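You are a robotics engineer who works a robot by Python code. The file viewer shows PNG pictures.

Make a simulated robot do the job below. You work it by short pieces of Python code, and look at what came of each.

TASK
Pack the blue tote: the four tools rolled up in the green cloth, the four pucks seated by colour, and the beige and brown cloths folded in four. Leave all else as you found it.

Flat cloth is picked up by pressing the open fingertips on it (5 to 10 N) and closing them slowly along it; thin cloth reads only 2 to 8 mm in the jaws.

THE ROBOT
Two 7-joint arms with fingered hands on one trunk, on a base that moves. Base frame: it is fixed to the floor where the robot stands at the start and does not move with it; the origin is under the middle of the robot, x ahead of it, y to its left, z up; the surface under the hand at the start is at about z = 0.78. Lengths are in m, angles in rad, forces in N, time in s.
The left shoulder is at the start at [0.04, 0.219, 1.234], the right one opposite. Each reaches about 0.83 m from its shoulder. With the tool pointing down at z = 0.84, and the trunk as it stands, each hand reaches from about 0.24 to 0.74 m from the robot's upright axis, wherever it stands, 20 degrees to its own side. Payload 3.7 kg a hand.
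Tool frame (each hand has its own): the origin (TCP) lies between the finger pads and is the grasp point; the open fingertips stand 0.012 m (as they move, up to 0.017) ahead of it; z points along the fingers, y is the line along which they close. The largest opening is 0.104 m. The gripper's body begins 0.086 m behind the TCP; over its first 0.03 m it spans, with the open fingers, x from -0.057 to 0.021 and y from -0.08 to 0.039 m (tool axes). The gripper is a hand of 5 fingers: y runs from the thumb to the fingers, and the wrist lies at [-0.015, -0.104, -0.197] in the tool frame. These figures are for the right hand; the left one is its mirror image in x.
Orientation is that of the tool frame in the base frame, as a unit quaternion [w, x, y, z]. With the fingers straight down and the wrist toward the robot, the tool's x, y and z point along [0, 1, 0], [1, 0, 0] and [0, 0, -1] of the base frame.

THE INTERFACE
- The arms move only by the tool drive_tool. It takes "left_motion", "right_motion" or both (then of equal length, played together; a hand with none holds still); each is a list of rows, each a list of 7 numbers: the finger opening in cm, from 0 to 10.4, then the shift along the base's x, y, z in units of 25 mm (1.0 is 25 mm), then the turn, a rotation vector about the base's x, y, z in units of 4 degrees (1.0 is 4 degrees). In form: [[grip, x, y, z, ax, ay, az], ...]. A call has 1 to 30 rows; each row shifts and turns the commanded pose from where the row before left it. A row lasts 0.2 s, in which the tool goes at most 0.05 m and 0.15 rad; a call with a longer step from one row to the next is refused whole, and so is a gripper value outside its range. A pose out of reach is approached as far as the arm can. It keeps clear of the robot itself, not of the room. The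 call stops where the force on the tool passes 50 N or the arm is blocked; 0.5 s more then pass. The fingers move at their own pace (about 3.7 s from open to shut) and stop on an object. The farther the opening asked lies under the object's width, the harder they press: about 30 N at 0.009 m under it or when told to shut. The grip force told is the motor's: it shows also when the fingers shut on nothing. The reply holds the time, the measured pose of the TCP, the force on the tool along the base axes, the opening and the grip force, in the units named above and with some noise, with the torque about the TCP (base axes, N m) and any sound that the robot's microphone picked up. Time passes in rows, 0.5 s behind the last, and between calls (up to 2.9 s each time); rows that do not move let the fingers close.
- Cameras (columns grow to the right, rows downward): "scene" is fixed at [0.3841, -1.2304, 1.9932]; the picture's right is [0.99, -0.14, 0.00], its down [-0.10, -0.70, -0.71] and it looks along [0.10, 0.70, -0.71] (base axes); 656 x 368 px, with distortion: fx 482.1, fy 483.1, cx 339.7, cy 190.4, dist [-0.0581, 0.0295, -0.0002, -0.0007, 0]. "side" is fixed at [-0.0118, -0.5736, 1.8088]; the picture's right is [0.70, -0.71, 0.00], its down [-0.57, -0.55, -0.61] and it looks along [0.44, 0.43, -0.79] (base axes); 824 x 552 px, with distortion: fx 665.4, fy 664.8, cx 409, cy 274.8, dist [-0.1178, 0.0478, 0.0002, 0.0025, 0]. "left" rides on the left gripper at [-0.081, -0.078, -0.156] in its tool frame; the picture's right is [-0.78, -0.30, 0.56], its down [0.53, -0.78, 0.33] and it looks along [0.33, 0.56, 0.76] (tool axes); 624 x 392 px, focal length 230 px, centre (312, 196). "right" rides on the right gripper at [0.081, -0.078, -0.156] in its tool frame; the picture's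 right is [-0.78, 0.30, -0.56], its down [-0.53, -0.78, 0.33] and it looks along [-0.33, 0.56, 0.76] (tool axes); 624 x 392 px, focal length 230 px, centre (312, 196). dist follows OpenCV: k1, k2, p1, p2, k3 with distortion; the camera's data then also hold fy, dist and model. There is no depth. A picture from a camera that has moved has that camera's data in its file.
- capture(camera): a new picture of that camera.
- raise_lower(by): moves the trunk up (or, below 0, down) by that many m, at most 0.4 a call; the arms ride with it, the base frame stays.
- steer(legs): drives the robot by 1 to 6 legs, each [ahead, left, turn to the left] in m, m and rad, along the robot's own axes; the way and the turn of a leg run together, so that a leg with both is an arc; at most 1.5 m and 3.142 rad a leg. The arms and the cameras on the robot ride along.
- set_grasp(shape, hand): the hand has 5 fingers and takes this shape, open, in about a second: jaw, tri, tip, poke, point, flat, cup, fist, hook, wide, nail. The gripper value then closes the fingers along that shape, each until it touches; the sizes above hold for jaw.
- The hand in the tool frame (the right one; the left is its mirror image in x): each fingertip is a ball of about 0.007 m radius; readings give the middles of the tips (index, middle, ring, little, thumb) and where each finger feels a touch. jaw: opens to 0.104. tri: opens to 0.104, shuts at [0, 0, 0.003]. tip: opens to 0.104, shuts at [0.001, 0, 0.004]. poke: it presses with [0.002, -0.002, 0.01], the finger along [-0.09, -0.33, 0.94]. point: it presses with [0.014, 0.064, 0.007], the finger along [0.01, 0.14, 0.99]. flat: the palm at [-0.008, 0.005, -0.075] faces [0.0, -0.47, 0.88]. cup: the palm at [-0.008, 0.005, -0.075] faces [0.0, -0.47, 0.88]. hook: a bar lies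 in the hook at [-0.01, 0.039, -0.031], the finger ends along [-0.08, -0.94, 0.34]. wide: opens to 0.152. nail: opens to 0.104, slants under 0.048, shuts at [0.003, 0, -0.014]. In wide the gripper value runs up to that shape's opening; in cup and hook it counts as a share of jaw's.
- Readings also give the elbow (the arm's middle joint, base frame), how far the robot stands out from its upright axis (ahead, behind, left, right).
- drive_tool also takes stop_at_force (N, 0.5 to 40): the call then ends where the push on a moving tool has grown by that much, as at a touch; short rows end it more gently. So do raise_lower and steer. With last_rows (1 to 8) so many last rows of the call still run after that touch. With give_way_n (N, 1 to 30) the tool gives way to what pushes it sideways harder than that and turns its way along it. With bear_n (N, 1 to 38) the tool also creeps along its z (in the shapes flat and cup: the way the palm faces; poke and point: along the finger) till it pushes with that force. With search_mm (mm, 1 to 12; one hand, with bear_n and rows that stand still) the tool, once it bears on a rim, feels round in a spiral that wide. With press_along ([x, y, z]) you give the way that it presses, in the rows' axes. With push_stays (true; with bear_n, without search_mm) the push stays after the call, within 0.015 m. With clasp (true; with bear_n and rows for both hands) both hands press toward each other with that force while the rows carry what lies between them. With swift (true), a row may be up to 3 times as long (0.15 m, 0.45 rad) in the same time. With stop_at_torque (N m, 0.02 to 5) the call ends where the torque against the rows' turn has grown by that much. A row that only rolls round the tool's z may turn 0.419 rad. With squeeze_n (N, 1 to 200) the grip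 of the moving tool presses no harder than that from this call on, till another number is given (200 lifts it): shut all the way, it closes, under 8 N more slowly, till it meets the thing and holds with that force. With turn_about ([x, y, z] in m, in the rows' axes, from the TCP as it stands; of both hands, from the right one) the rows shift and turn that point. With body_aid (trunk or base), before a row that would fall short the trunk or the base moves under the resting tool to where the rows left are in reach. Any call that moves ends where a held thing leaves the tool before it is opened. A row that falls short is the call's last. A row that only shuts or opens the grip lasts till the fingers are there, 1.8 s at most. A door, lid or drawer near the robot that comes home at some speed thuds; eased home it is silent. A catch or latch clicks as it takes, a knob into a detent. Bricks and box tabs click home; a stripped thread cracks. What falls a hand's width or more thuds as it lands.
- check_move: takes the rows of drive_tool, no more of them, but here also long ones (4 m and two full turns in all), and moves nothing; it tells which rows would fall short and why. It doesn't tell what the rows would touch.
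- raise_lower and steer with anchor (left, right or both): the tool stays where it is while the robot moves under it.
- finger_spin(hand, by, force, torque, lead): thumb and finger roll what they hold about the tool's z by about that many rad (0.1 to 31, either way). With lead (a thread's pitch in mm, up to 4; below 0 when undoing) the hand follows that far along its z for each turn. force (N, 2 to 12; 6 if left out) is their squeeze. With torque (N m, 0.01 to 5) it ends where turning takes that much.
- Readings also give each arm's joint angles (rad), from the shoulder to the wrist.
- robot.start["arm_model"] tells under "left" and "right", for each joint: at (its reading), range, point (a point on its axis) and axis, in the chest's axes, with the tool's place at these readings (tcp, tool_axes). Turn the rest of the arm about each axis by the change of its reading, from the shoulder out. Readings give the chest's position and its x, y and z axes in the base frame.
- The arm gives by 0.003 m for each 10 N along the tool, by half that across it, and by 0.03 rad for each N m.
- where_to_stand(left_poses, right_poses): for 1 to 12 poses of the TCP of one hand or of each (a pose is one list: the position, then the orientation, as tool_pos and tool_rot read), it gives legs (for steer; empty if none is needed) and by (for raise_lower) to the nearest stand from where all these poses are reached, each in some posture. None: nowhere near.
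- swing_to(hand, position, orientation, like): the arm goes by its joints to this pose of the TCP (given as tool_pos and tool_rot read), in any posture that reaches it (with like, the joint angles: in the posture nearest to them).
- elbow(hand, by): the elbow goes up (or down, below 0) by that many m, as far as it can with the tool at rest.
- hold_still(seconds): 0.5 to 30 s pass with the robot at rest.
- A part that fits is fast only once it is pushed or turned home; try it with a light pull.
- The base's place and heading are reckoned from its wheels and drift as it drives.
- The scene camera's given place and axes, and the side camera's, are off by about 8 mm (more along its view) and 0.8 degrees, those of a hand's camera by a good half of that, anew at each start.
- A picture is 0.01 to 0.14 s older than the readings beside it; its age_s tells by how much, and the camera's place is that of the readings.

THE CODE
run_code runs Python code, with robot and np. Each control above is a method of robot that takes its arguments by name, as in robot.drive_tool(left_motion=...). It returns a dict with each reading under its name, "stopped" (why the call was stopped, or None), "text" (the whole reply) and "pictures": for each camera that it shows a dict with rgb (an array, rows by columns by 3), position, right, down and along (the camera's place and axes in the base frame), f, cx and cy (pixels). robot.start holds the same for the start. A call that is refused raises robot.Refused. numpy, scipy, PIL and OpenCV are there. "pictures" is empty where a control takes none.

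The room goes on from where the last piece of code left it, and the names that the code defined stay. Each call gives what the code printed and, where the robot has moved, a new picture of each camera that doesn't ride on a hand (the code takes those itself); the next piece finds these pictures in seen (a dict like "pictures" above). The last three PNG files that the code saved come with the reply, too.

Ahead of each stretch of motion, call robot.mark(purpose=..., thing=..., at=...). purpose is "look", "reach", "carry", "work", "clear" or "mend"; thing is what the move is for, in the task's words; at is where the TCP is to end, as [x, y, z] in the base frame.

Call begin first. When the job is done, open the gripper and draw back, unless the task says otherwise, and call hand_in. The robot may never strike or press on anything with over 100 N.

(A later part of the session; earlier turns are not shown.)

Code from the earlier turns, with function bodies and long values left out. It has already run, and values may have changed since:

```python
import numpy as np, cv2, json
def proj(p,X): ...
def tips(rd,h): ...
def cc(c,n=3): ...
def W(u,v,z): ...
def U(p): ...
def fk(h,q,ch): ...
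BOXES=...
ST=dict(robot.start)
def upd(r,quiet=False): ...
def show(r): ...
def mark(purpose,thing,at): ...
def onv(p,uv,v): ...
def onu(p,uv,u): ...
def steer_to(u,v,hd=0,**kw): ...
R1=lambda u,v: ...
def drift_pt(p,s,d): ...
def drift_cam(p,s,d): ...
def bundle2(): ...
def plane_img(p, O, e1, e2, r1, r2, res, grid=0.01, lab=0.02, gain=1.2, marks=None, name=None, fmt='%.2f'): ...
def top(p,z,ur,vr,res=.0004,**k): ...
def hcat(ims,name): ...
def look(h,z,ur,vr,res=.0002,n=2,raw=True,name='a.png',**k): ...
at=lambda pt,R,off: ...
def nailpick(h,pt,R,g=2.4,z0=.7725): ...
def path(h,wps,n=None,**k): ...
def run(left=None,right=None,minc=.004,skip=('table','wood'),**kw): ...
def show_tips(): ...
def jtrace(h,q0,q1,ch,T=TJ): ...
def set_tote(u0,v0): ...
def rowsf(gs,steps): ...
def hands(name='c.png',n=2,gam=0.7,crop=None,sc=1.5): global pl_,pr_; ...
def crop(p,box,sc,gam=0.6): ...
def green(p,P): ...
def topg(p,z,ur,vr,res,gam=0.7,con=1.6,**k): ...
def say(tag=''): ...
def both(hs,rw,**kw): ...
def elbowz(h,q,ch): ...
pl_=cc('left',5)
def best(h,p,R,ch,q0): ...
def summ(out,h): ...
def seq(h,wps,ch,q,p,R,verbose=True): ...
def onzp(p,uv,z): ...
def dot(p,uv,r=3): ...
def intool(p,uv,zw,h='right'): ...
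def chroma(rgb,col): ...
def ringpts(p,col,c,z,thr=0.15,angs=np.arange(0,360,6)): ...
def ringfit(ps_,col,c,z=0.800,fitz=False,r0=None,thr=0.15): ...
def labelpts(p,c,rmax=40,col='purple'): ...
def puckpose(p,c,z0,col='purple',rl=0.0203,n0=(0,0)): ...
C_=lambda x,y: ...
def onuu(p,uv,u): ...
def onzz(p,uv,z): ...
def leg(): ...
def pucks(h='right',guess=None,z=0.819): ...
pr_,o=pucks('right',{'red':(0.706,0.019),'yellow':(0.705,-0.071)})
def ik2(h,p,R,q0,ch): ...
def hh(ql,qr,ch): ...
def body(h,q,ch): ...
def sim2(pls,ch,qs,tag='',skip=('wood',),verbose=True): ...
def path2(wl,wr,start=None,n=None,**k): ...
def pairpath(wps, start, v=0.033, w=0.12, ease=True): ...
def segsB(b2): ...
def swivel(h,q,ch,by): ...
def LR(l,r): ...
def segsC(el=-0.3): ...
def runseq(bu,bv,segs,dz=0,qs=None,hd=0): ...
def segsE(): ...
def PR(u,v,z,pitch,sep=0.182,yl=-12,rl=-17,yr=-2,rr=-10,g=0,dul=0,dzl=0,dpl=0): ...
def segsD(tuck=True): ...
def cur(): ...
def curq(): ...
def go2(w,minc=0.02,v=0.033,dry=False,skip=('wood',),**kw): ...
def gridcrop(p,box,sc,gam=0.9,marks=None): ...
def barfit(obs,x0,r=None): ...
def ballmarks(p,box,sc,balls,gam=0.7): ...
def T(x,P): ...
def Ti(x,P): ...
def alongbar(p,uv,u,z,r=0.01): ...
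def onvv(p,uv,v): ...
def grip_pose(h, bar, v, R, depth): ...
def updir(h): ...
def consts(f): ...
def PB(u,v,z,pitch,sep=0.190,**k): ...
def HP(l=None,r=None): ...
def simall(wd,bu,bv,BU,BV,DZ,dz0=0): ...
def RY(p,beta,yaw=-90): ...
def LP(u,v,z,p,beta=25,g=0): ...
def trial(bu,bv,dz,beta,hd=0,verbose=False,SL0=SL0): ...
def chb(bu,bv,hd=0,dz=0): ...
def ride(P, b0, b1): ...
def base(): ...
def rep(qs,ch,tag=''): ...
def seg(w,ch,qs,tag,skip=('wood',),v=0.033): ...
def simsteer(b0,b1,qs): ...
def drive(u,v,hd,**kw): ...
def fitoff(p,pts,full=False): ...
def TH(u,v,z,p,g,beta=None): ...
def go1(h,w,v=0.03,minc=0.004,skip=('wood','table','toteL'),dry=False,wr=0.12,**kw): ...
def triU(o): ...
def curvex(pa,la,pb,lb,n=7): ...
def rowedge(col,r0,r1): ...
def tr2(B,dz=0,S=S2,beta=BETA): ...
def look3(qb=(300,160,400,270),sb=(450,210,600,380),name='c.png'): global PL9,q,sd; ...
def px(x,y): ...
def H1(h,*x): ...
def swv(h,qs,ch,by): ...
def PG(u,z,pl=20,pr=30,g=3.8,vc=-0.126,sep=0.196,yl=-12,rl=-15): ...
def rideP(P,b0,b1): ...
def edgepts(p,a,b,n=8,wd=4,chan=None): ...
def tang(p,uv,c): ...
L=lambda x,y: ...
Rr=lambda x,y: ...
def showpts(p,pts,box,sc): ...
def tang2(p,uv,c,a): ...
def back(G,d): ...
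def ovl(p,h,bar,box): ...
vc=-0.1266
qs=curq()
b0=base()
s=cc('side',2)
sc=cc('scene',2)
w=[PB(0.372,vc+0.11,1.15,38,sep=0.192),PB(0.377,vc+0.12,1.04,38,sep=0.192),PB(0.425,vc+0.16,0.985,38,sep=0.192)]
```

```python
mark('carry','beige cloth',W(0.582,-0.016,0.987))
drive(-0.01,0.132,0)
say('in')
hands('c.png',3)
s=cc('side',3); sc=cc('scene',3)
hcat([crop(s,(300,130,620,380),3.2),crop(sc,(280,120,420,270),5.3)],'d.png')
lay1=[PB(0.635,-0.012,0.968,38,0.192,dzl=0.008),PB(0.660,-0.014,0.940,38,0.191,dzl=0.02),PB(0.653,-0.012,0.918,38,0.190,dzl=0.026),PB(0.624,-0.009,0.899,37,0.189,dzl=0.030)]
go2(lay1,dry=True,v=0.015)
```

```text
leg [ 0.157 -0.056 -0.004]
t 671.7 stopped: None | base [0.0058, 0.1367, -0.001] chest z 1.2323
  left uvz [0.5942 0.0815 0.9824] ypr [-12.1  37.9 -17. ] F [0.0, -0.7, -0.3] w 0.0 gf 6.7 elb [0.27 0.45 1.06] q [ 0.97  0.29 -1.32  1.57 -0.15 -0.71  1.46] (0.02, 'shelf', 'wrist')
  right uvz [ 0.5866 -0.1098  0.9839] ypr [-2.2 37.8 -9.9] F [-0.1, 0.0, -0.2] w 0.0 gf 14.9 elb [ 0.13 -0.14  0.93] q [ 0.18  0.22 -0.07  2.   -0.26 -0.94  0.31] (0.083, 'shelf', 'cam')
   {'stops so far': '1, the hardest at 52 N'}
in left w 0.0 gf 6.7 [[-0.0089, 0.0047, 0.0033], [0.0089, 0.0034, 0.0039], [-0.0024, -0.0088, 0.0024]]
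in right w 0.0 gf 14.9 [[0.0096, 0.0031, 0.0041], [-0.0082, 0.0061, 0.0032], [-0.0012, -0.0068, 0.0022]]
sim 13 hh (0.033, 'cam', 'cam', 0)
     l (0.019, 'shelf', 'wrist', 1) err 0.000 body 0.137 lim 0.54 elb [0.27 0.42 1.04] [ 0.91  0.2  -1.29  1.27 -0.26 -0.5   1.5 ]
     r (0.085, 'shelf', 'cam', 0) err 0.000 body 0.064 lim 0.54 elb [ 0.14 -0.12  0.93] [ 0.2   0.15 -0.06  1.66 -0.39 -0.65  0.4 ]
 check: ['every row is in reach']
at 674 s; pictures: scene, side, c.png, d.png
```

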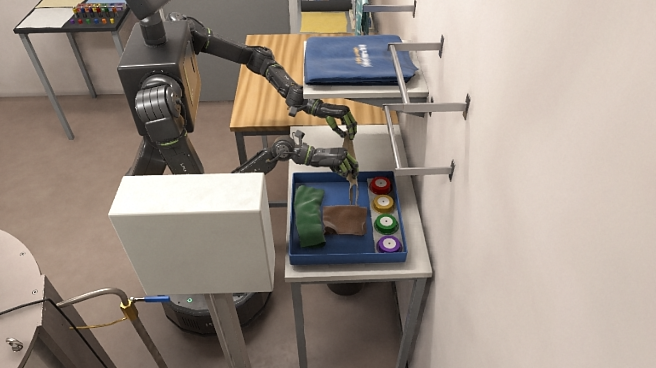

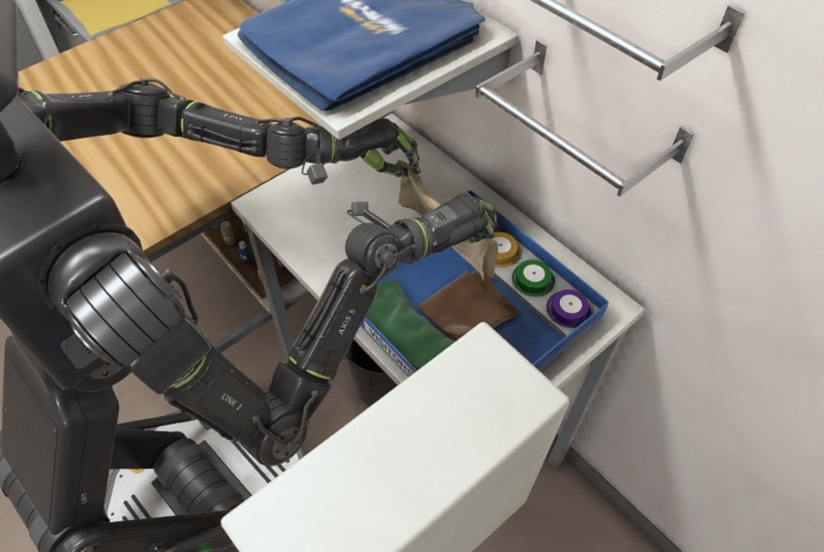

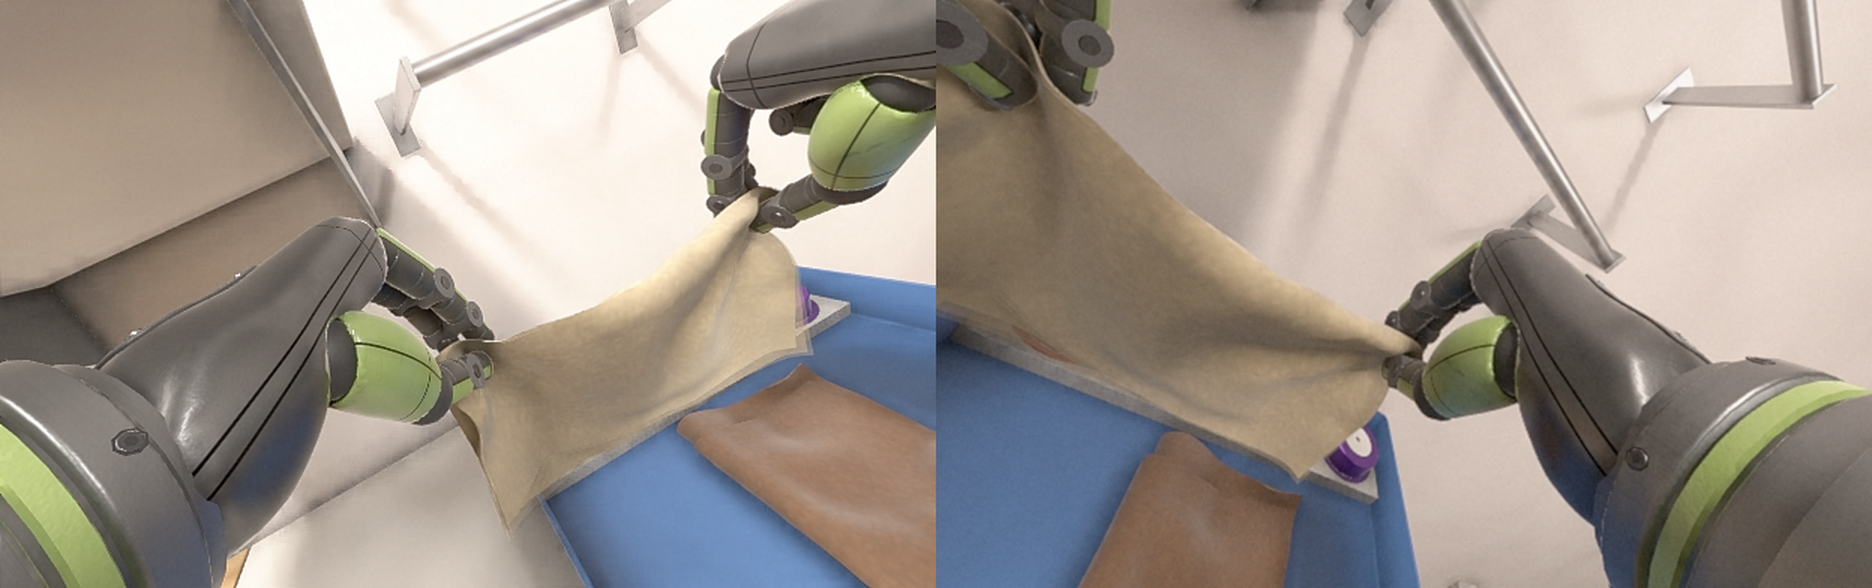

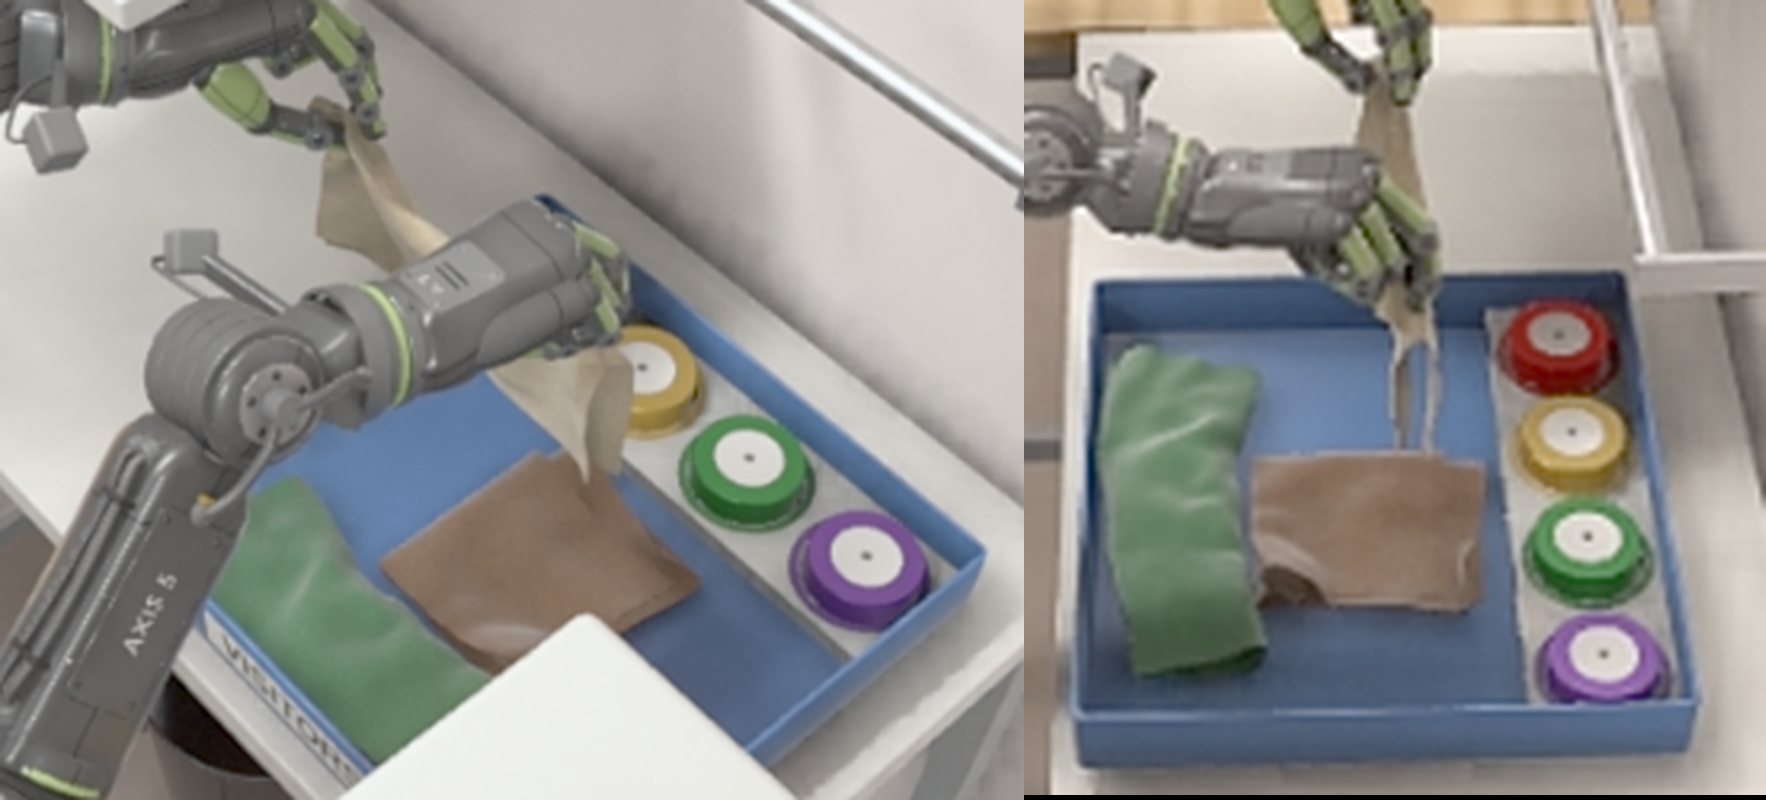

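```python
hands('c.png',3)
s_=1.5
f=lambda x:np.round(x,4)
hcat([gridcrop(pl_,(310,170,600,392),3.3,gam=0.7),gridcrop(pr_,(0,190,320,392),3.0,gam=0.7)],'d.png')
sc=cc('scene',4)
for h in ('left','right'):
    t=tips(ST,h); print(h,[np.round(np.ravel(proj(sc,x)),1) for x in (t[0],t[1],t[4])])
hcat([gridcrop(sc,(320,115,385,215),9,gam=0.7)],'e.png')
```

```text
left [array([350.5, 137.1]), array([351.9, 135.3]), array([347.7, 137.7])]
right [array([353.3, 173.2]), array([353.5, 175.8]), array([350. , 176.2])]
at 674 s; pictures: c.png, d.png, e.png
```

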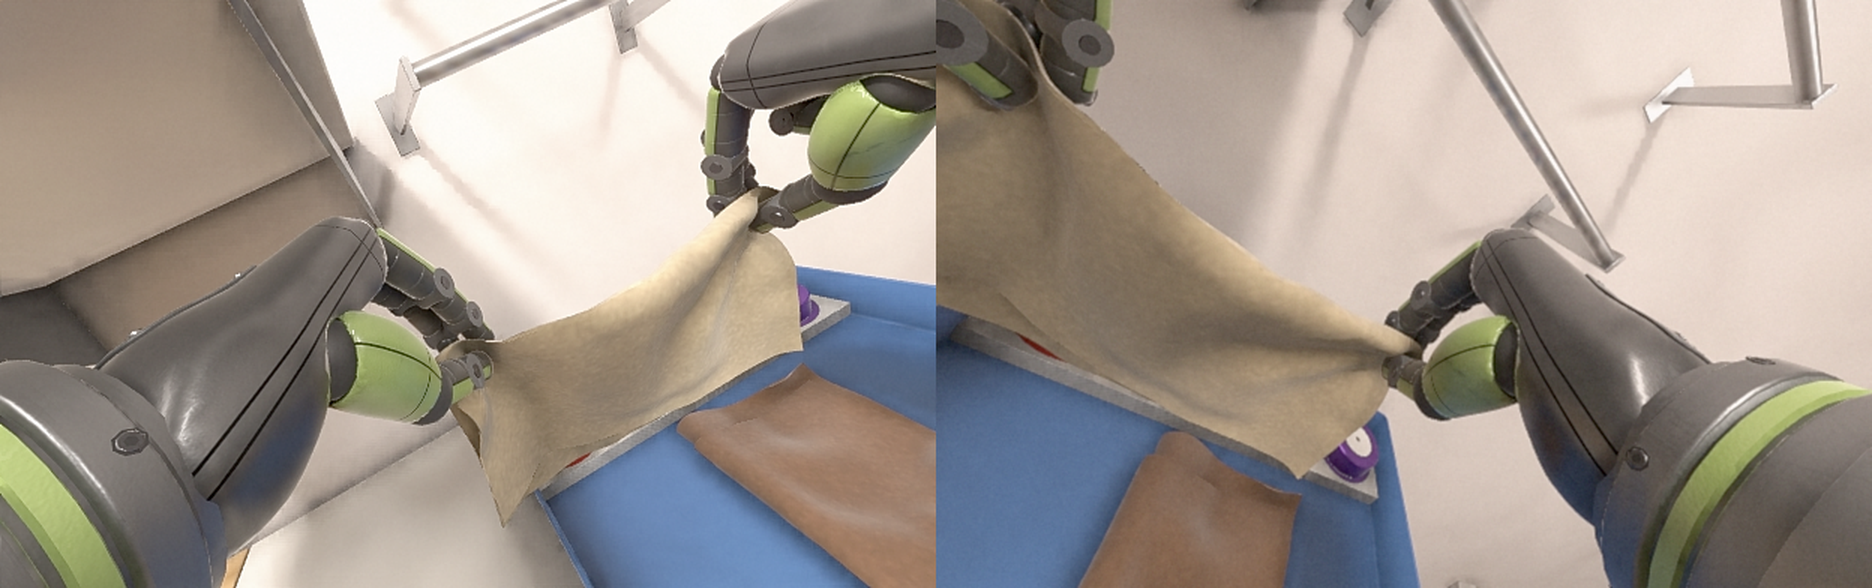

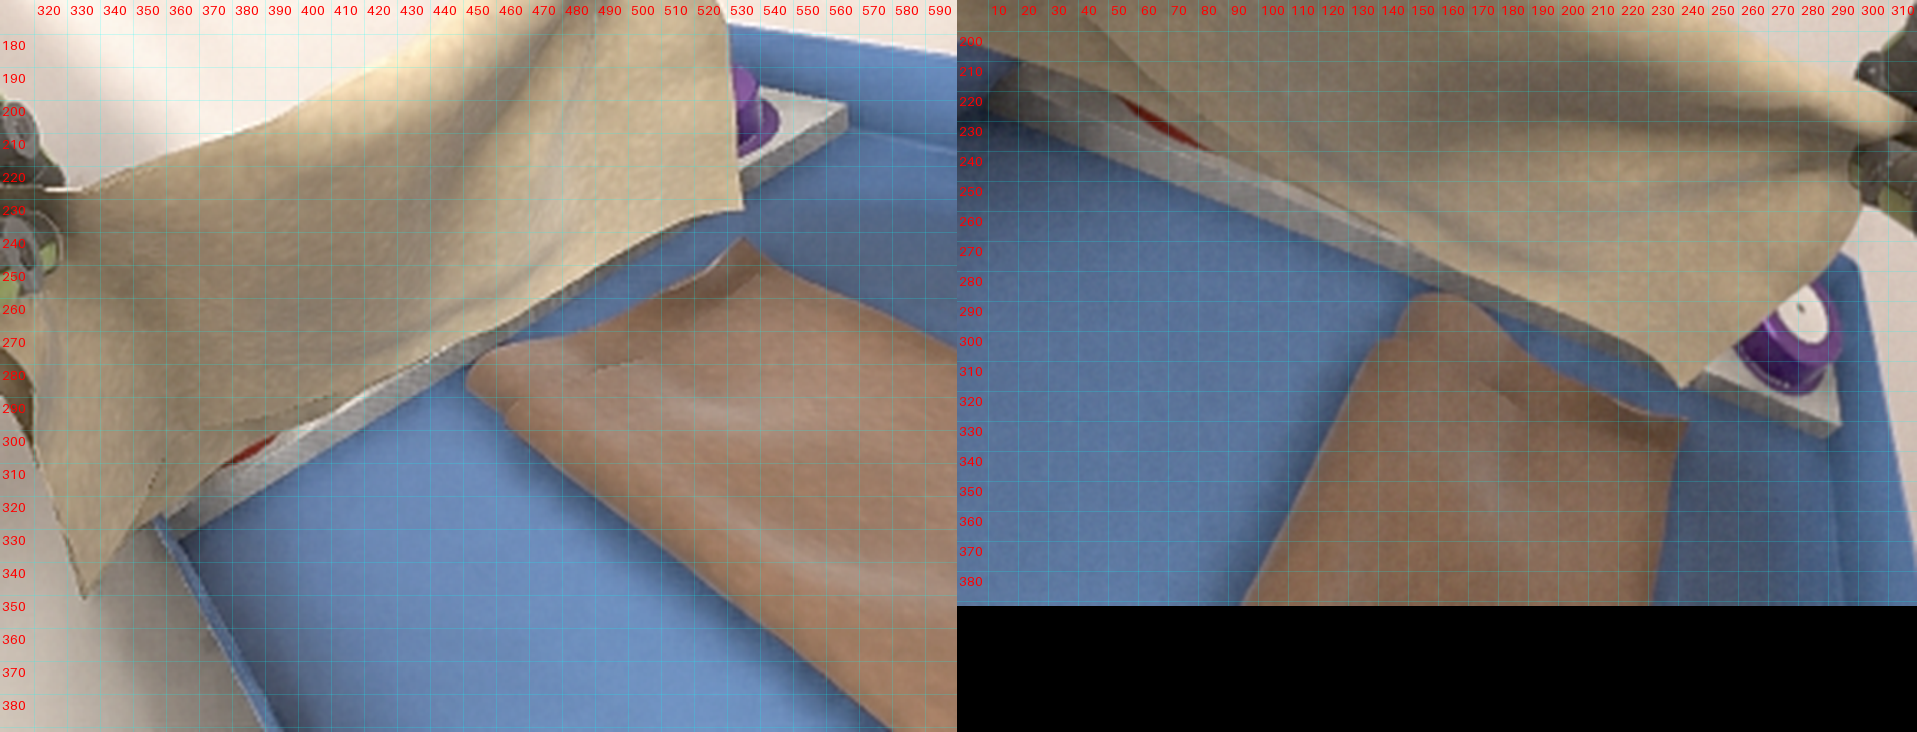

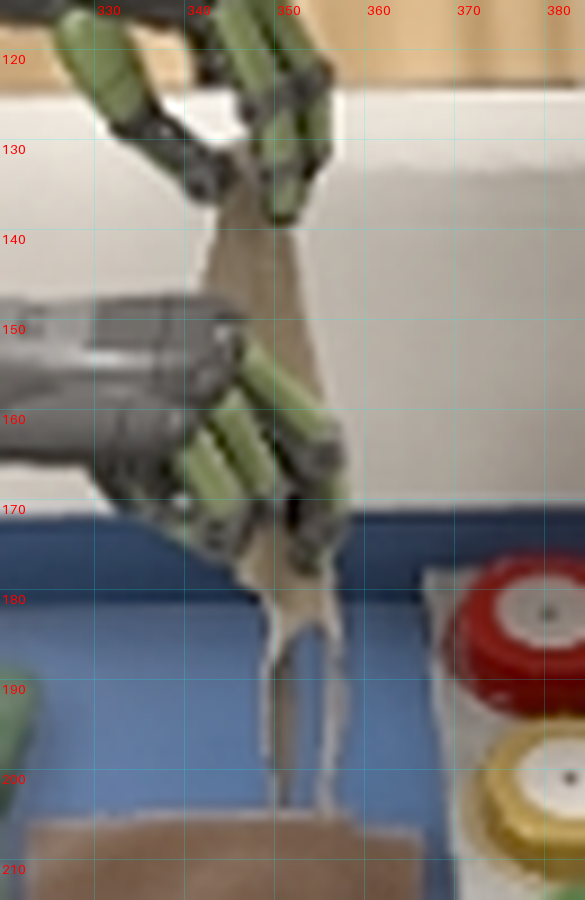

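```python
print('hem right near',triU([(pl_,(534.5,233)),(pr_,(241,318.5))]))
print('hem left near',f(onuu(pl_,(335.5,351),0.590)),f(onuu(pl_,(335.5,351),0.580)))
print('plate corner',triU([(pl_,(566,201)),(pr_,(294,331))]),f(onzp(pl_,(566,201),0.799)),f(onzp(pr_,(294,331),0.799)))
print('plate edge floor',f(onzp(pl_,(366,333),0.785)),f(onzp(pl_,(440,288),0.785)),f(onzp(pr_,(20,228),0.785)),f(onzp(pr_,(140,277),0.785)))
for uv in [(358,328),(375,358),(393,389)]: print('left rim',f(onzp(pl_,uv,0.831)))
print('brown far right corner',triU([(pl_,(535,242)),(pr_,(243,329))]))
print('brown far fold',triU([(pl_,(452,283)),(pr_,(153,288))]))
for uv in [(470,303),(520,342),(578,390)]: print('brown fold edge',f(onzp(pl_,uv,0.790)))
for uv in [(138,305),(115,350),(95,390)]: print('brown fold edge R',f(onzp(pr_,uv,0.790)))
print(f(onuu(sc,(350,204),0.585)),f(onvv(sc,(350,204),-0.135)),f(onvv(sc,(356,205),-0.135)))
```

```text
hem right near (array([ 0.6185, -0.1613,  0.8271]), [0.0029, 0.0029])
hem left near [0.59   0.1131 0.8693] [0.58   0.1115 0.8815]
plate corner (array([ 0.7214, -0.3773,  0.7214]), [0.0036, 0.0036]) [ 0.6521 -0.2705  0.799 ] [ 0.6583 -0.2907  0.799 ]
plate edge floor [0.6571 0.0774 0.785 ] [ 0.6545 -0.0418  0.785 ] [0.6637 0.063  0.785 ] [ 0.6609 -0.0487  0.785 ]
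left rim [0.6306 0.0841 0.831 ]
left rim [0.5915 0.0839 0.831 ]
left rim [0.5607 0.0834 0.831 ]
brown far right corner (array([ 0.673 , -0.2307,  0.7402]), [0.0031, 0.0031])
brown far fold (array([ 0.6743, -0.0736,  0.7574]), [0.0011, 0.0011])
brown fold edge [ 0.6128 -0.0487  0.79  ]
brown fold edge [ 0.5566 -0.0475  0.79  ]
brown fold edge [ 0.5123 -0.0446  0.79  ]
brown fold edge R [ 0.6249 -0.059   0.79  ]
brown fold edge R [ 0.5798 -0.0584  0.79  ]
brown fold edge R [ 0.5503 -0.0583  0.79  ]
[ 0.585  -0.1248  0.8702] [ 0.5839 -0.135   0.8808] [ 0.6032 -0.135   0.8756]
at 674 s; pictures: none, as the robot has not moved
```

```python
lay1=[PB(0.628,-0.012,0.968,38,0.192,dzl=0.006),PB(0.650,-0.013,0.940,38,0.191,dzl=0.018),PB(0.645,-0.011,0.917,38,0.190,dzl=0.025),PB(0.620,-0.008,0.898,37,0.189,dzl=0.030)]
mark('carry','beige cloth',W(0.532,-0.002,0.845))
go2(lay1,v=0.011,minc=0.012)
hands('c.png',2)
p=cc('side',2); q=cc('scene',2)
hcat([crop(p,(330,130,620,380),3.2),crop(q,(280,120,420,270),5.3)],'d.png')
```

```text
sim 16 hh (0.033, 'cam', 'cam', 0)
     l (0.02, 'shelf', 'wrist', 1) err 0.000 body 0.137 lim 0.56 elb [0.27 0.42 1.04] [ 0.91  0.21 -1.29  1.29 -0.27 -0.51  1.51]
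     r (0.085, 'shelf', 'cam', 0) err 0.000 body 0.064 lim 0.53 elb [ 0.14 -0.12  0.93] [ 0.19  0.14 -0.06  1.68 -0.39 -0.65  0.41]
 check: ['every row is in reach']
t 677.0 stopped: None | base [0.0057, 0.1367, -0.001] chest z 1.232
  left uvz [0.6255 0.0869 0.9258] ypr [-11.9  37.1 -16.8] F [0.0, -0.5, 0.1] w 0.0 gf 7.0 elb [0.26 0.43 1.04] q [ 0.9   0.22 -1.28  1.31 -0.27 -0.52  1.5 ] (0.07, 'shelf', 'wrist')
  right uvz [ 0.6193 -0.1021  0.8981] ypr [-2.3 37.  -9.8] F [-0.2, 0.0, -0.3] w 0.0 gf 14.8 elb [ 0.14 -0.15  0.93] q [ 0.2   0.24 -0.16  1.69 -0.43 -0.7   0.56] (0.109, 'switch', 'elbow')
   {"left joints allow a turn about the tool's z of": [1.92, -1.396], "right joints allow a turn about the tool's z of": [0.524, -4.712], 'stops so far': '1, the hardest at 52 N'}
at 677 s; pictures: scene, side, c.png, d.png
```

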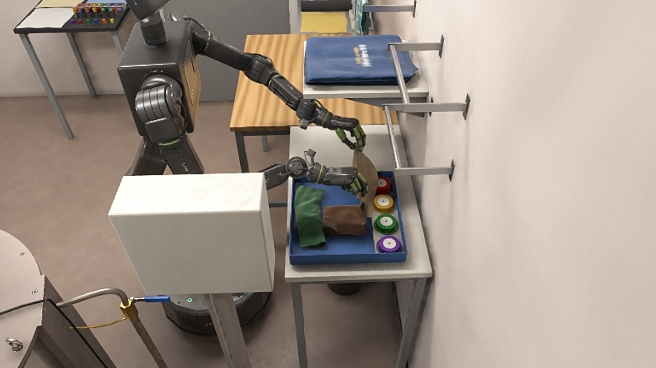

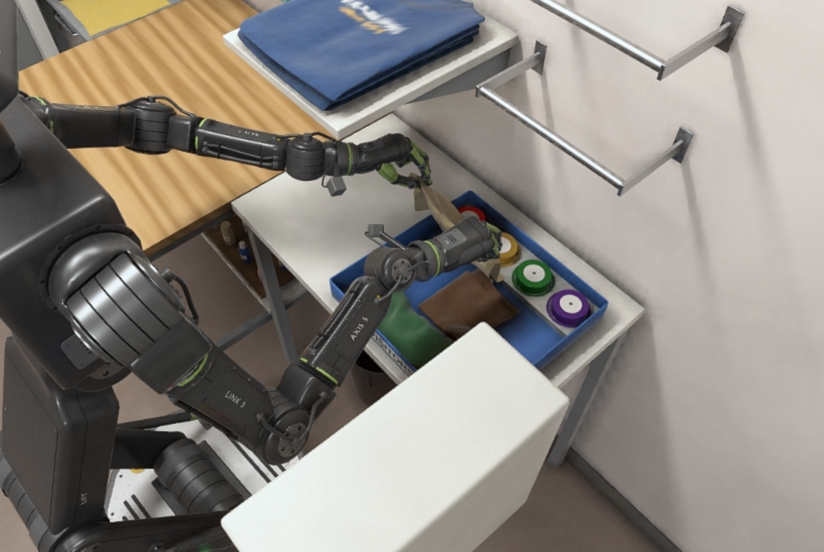

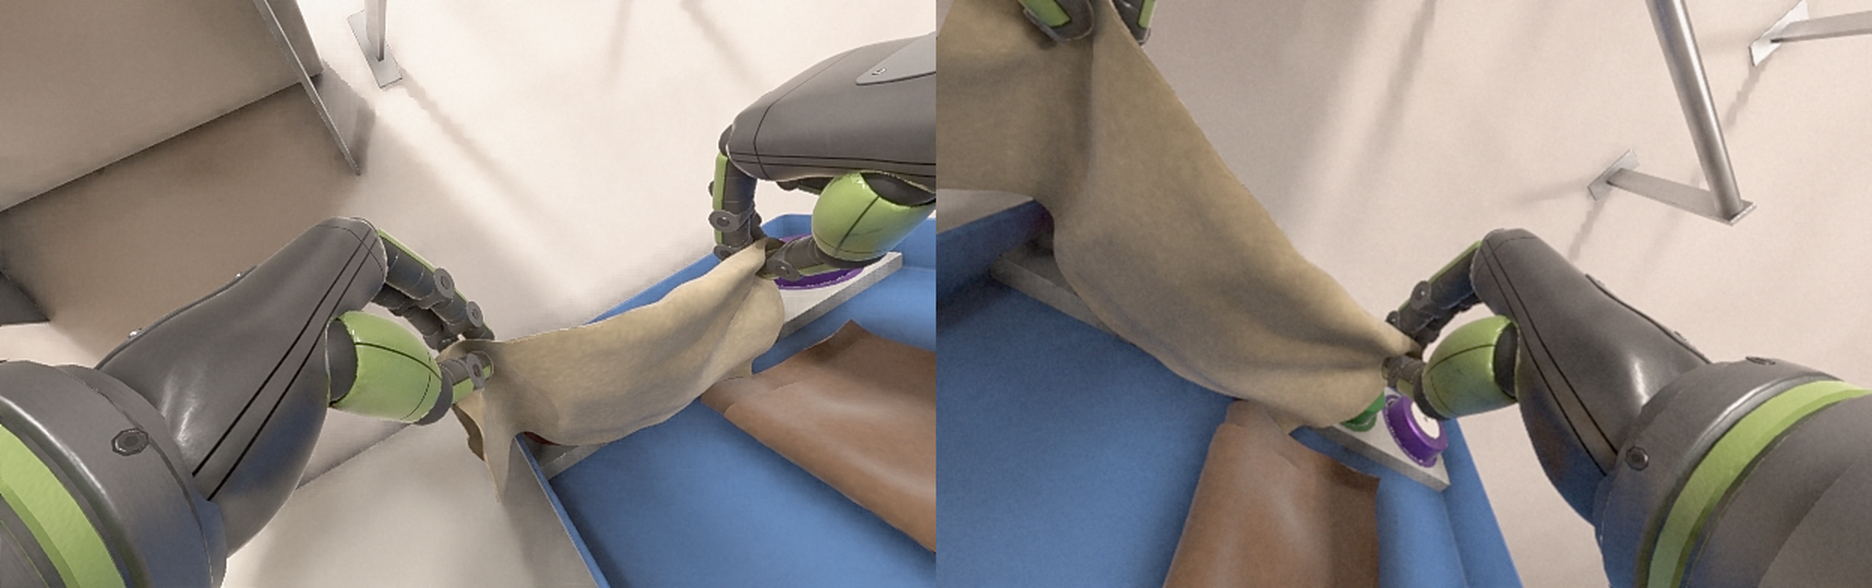

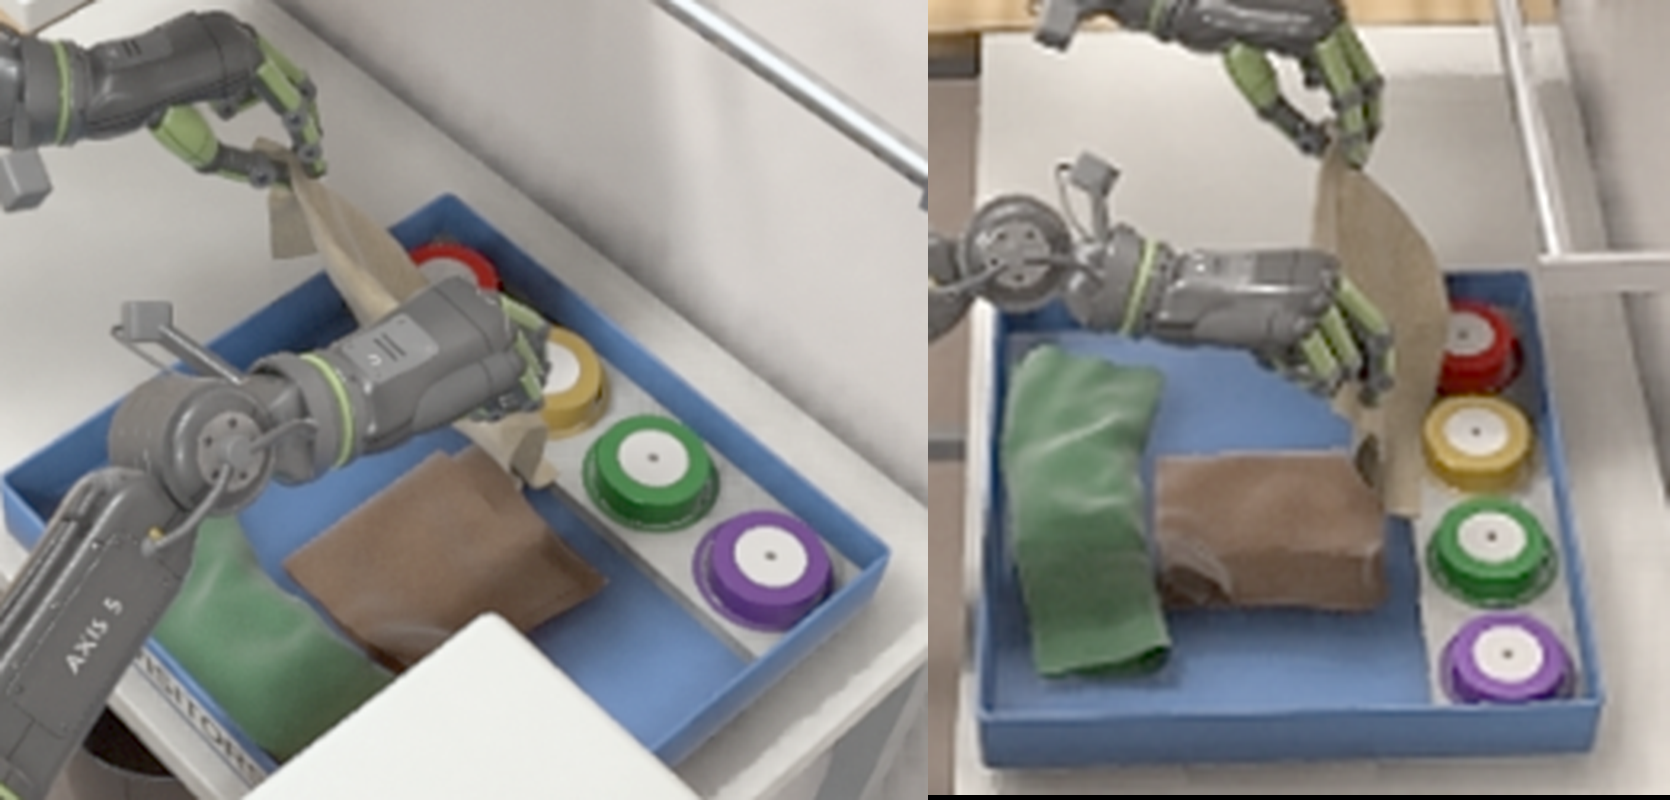

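```python
hands('c.png',4)
p=cc('side',8); q=cc('scene',10)
hcat([gridcrop(p,(455,235,535,335),9,gam=0.6),gridcrop(q,(335,165,390,240),12,gam=0.6)],'d.png')
hcat([gridcrop(pl_,(400,170,624,340),4.2,gam=0.6),gridcrop(pr_,(120,210,330,392),4.2,gam=0.6)],'e.png')
```

```text
at 677 s; pictures: c.png, d.png, e.png
```

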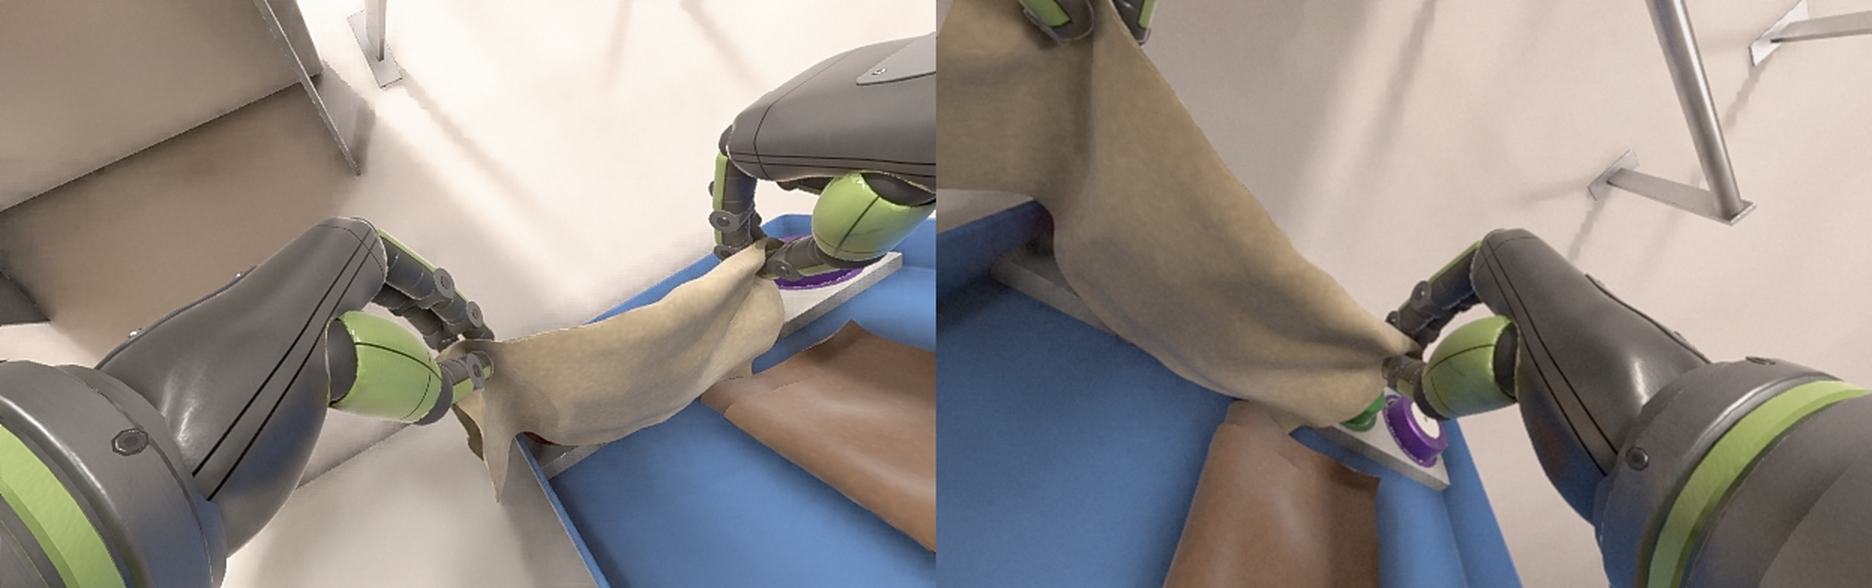

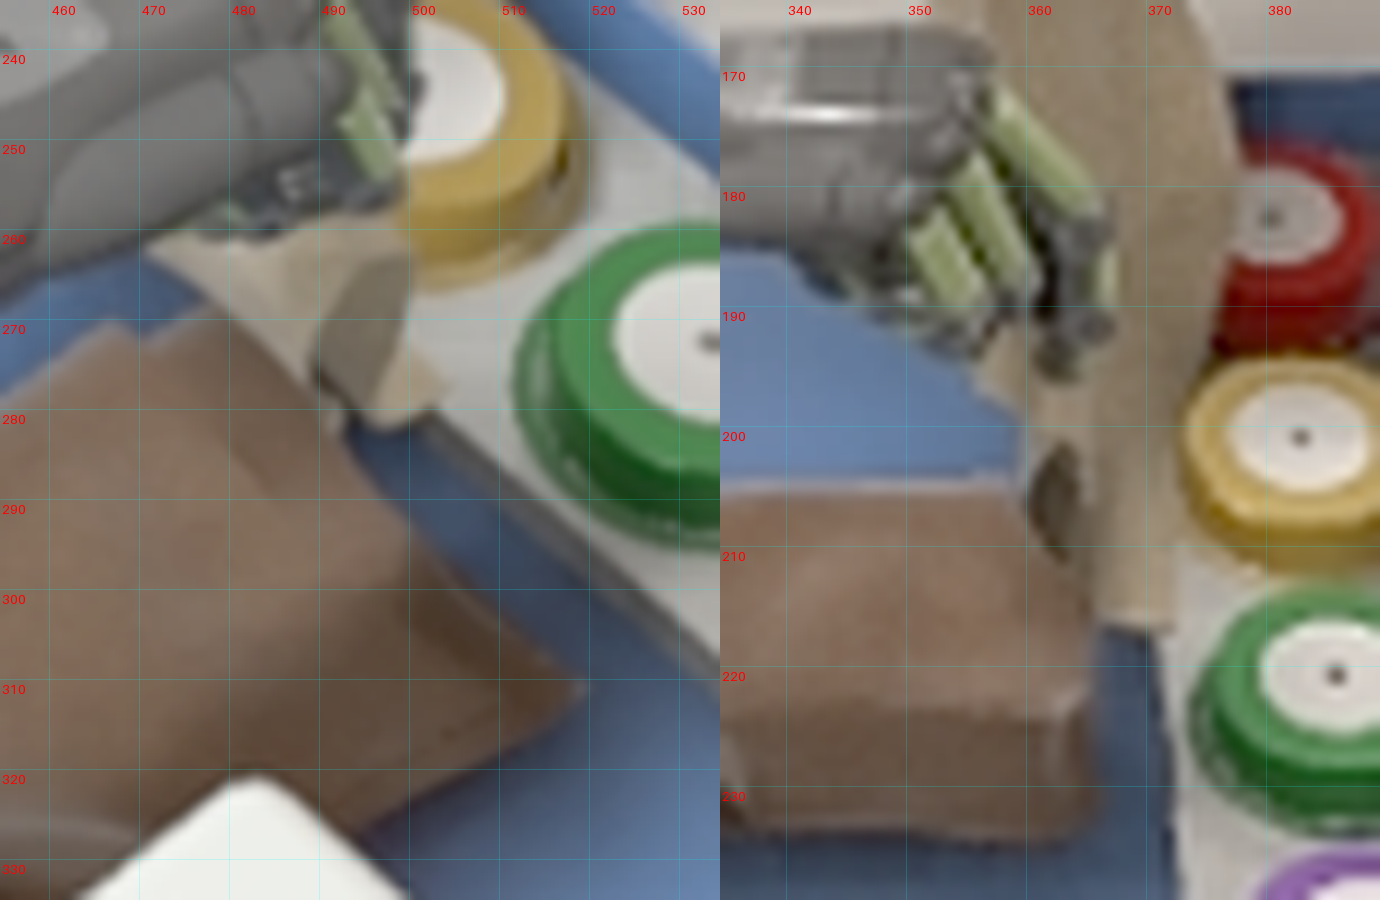

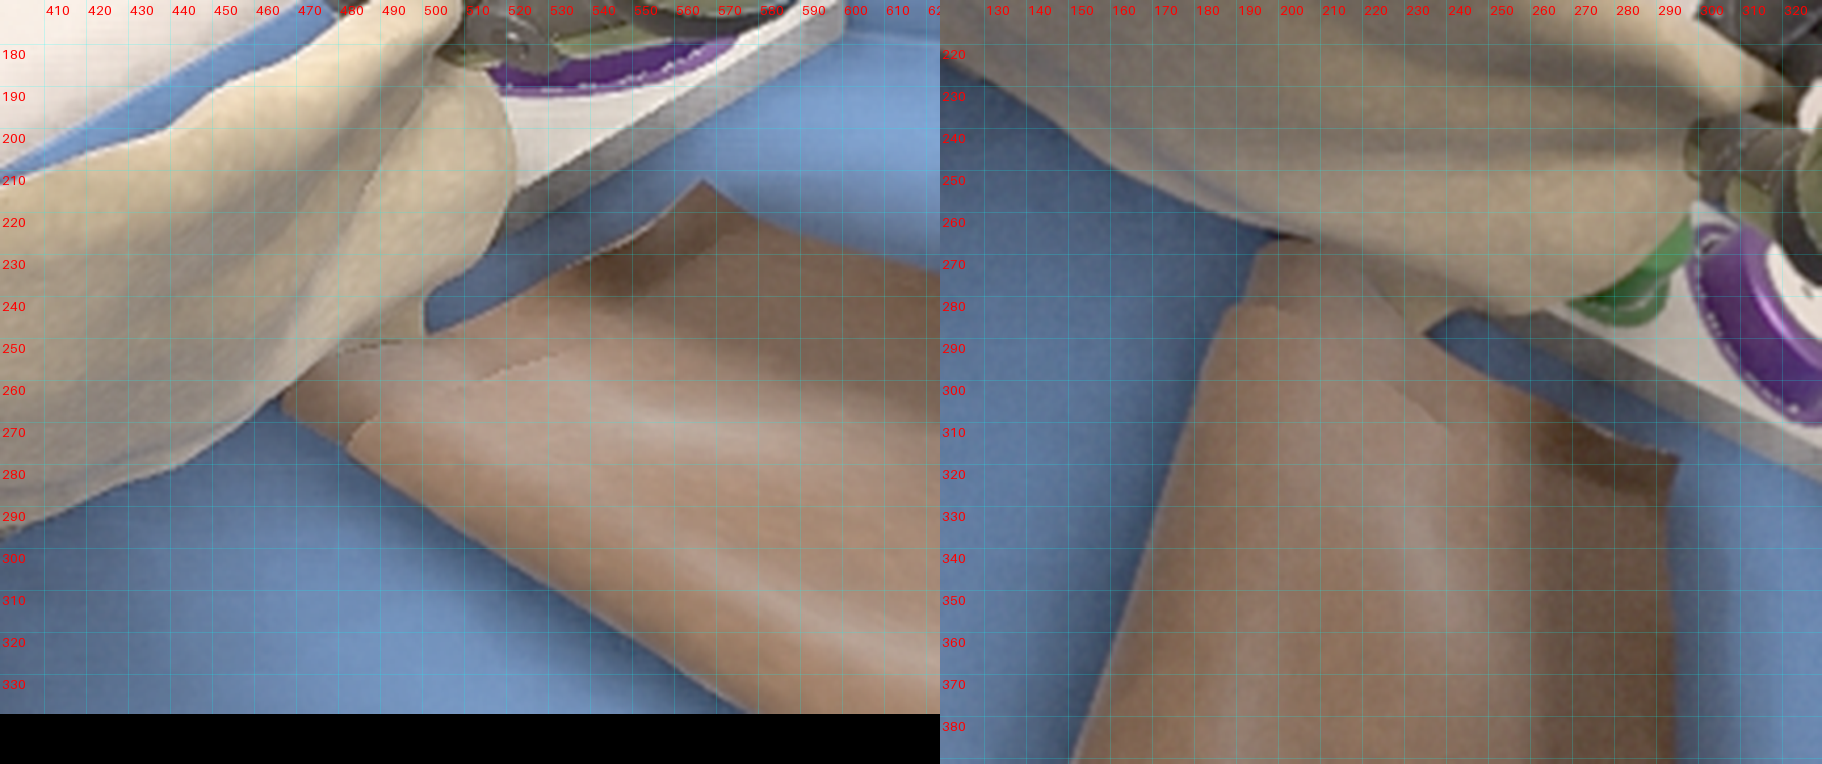

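```python
lay2=[PB(0.587,-0.005,0.882,36,0.189,dzl=0.032),PB(0.550,-0.002,0.850,34,0.188,dzl=0.034),PB(0.530,-0.001,0.830,32,0.187,dzl=0.034)]
go2(lay2,v=0.011,minc=0.012)
say()
hands('c.png',3)
p=cc('side',4); q=cc('scene',6)
hcat([crop(p,(300,130,620,380),3.2),crop(q,(280,120,420,270),5.3)],'d.png')
a=top(p,0.790,(0.45,0.76),(-0.20,0.16),0.0005)
b=top(q,0.790,(0.45,0.76),(-0.20,0.16),0.0005)
hcat([a,b],'e.png')
```

```text
sim 13 hh (0.042, 'cam', 'cam', 0)
     l (0.072, 'shelf', 'wrist', 0) err 0.000 body 0.116 lim 0.61 elb [0.22 0.45 1.  ] [ 0.71  0.31 -1.32  1.53 -0.36 -0.65  1.52]
     r (0.045, 'toteN', 'hand', 12) err 0.000 body 0.073 lim 0.60 elb [ 0.05 -0.14  0.92] [-0.07  0.2  -0.14  1.81 -0.52 -0.66  0.61]
 check: ['every row is in reach']
t 680.4 stopped: None | base [0.0057, 0.1367, -0.001] chest z 1.2321
  left uvz [0.5357 0.0924 0.8623] ypr [-12.   31.7 -17.1] F [0.1, -0.7, 0.0] w 0.0 gf 6.9 elb [0.22 0.45 1.  ] q [ 0.71  0.31 -1.31  1.54 -0.35 -0.65  1.51] (0.09, 'toteL', 'knuckle')
  right uvz [ 0.5306 -0.0946  0.8299] ypr [ -1.9  32.1 -10.1] F [-0.1, -0.2, -0.2] w 0.0 gf 14.7 elb [ 0.05 -0.14  0.92] q [-0.08  0.19 -0.13  1.82 -0.53 -0.66  0.6 ] (0.047, 'toteN', 'hand')
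   {"left joints allow a turn about the tool's z of": [5.585, -1.396], "right joints allow a turn about the tool's z of": [0.349, -5.061], 'stops so far': '1, the hardest at 52 N'}
 left w 0.0 gf 6.9 [[-0.0089, 0.0047, 0.0033], [0.0089, 0.0034, 0.0039], [-0.0024, -0.0088, 0.0024]]
 right w 0.0 gf 14.7 [[0.0096, 0.0031, 0.0041], [-0.0082, 0.0061, 0.0032], [-0.0012, -0.0068, 0.0022]]
at 680 s; pictures: scene, side, c.png, d.png, e.png
```

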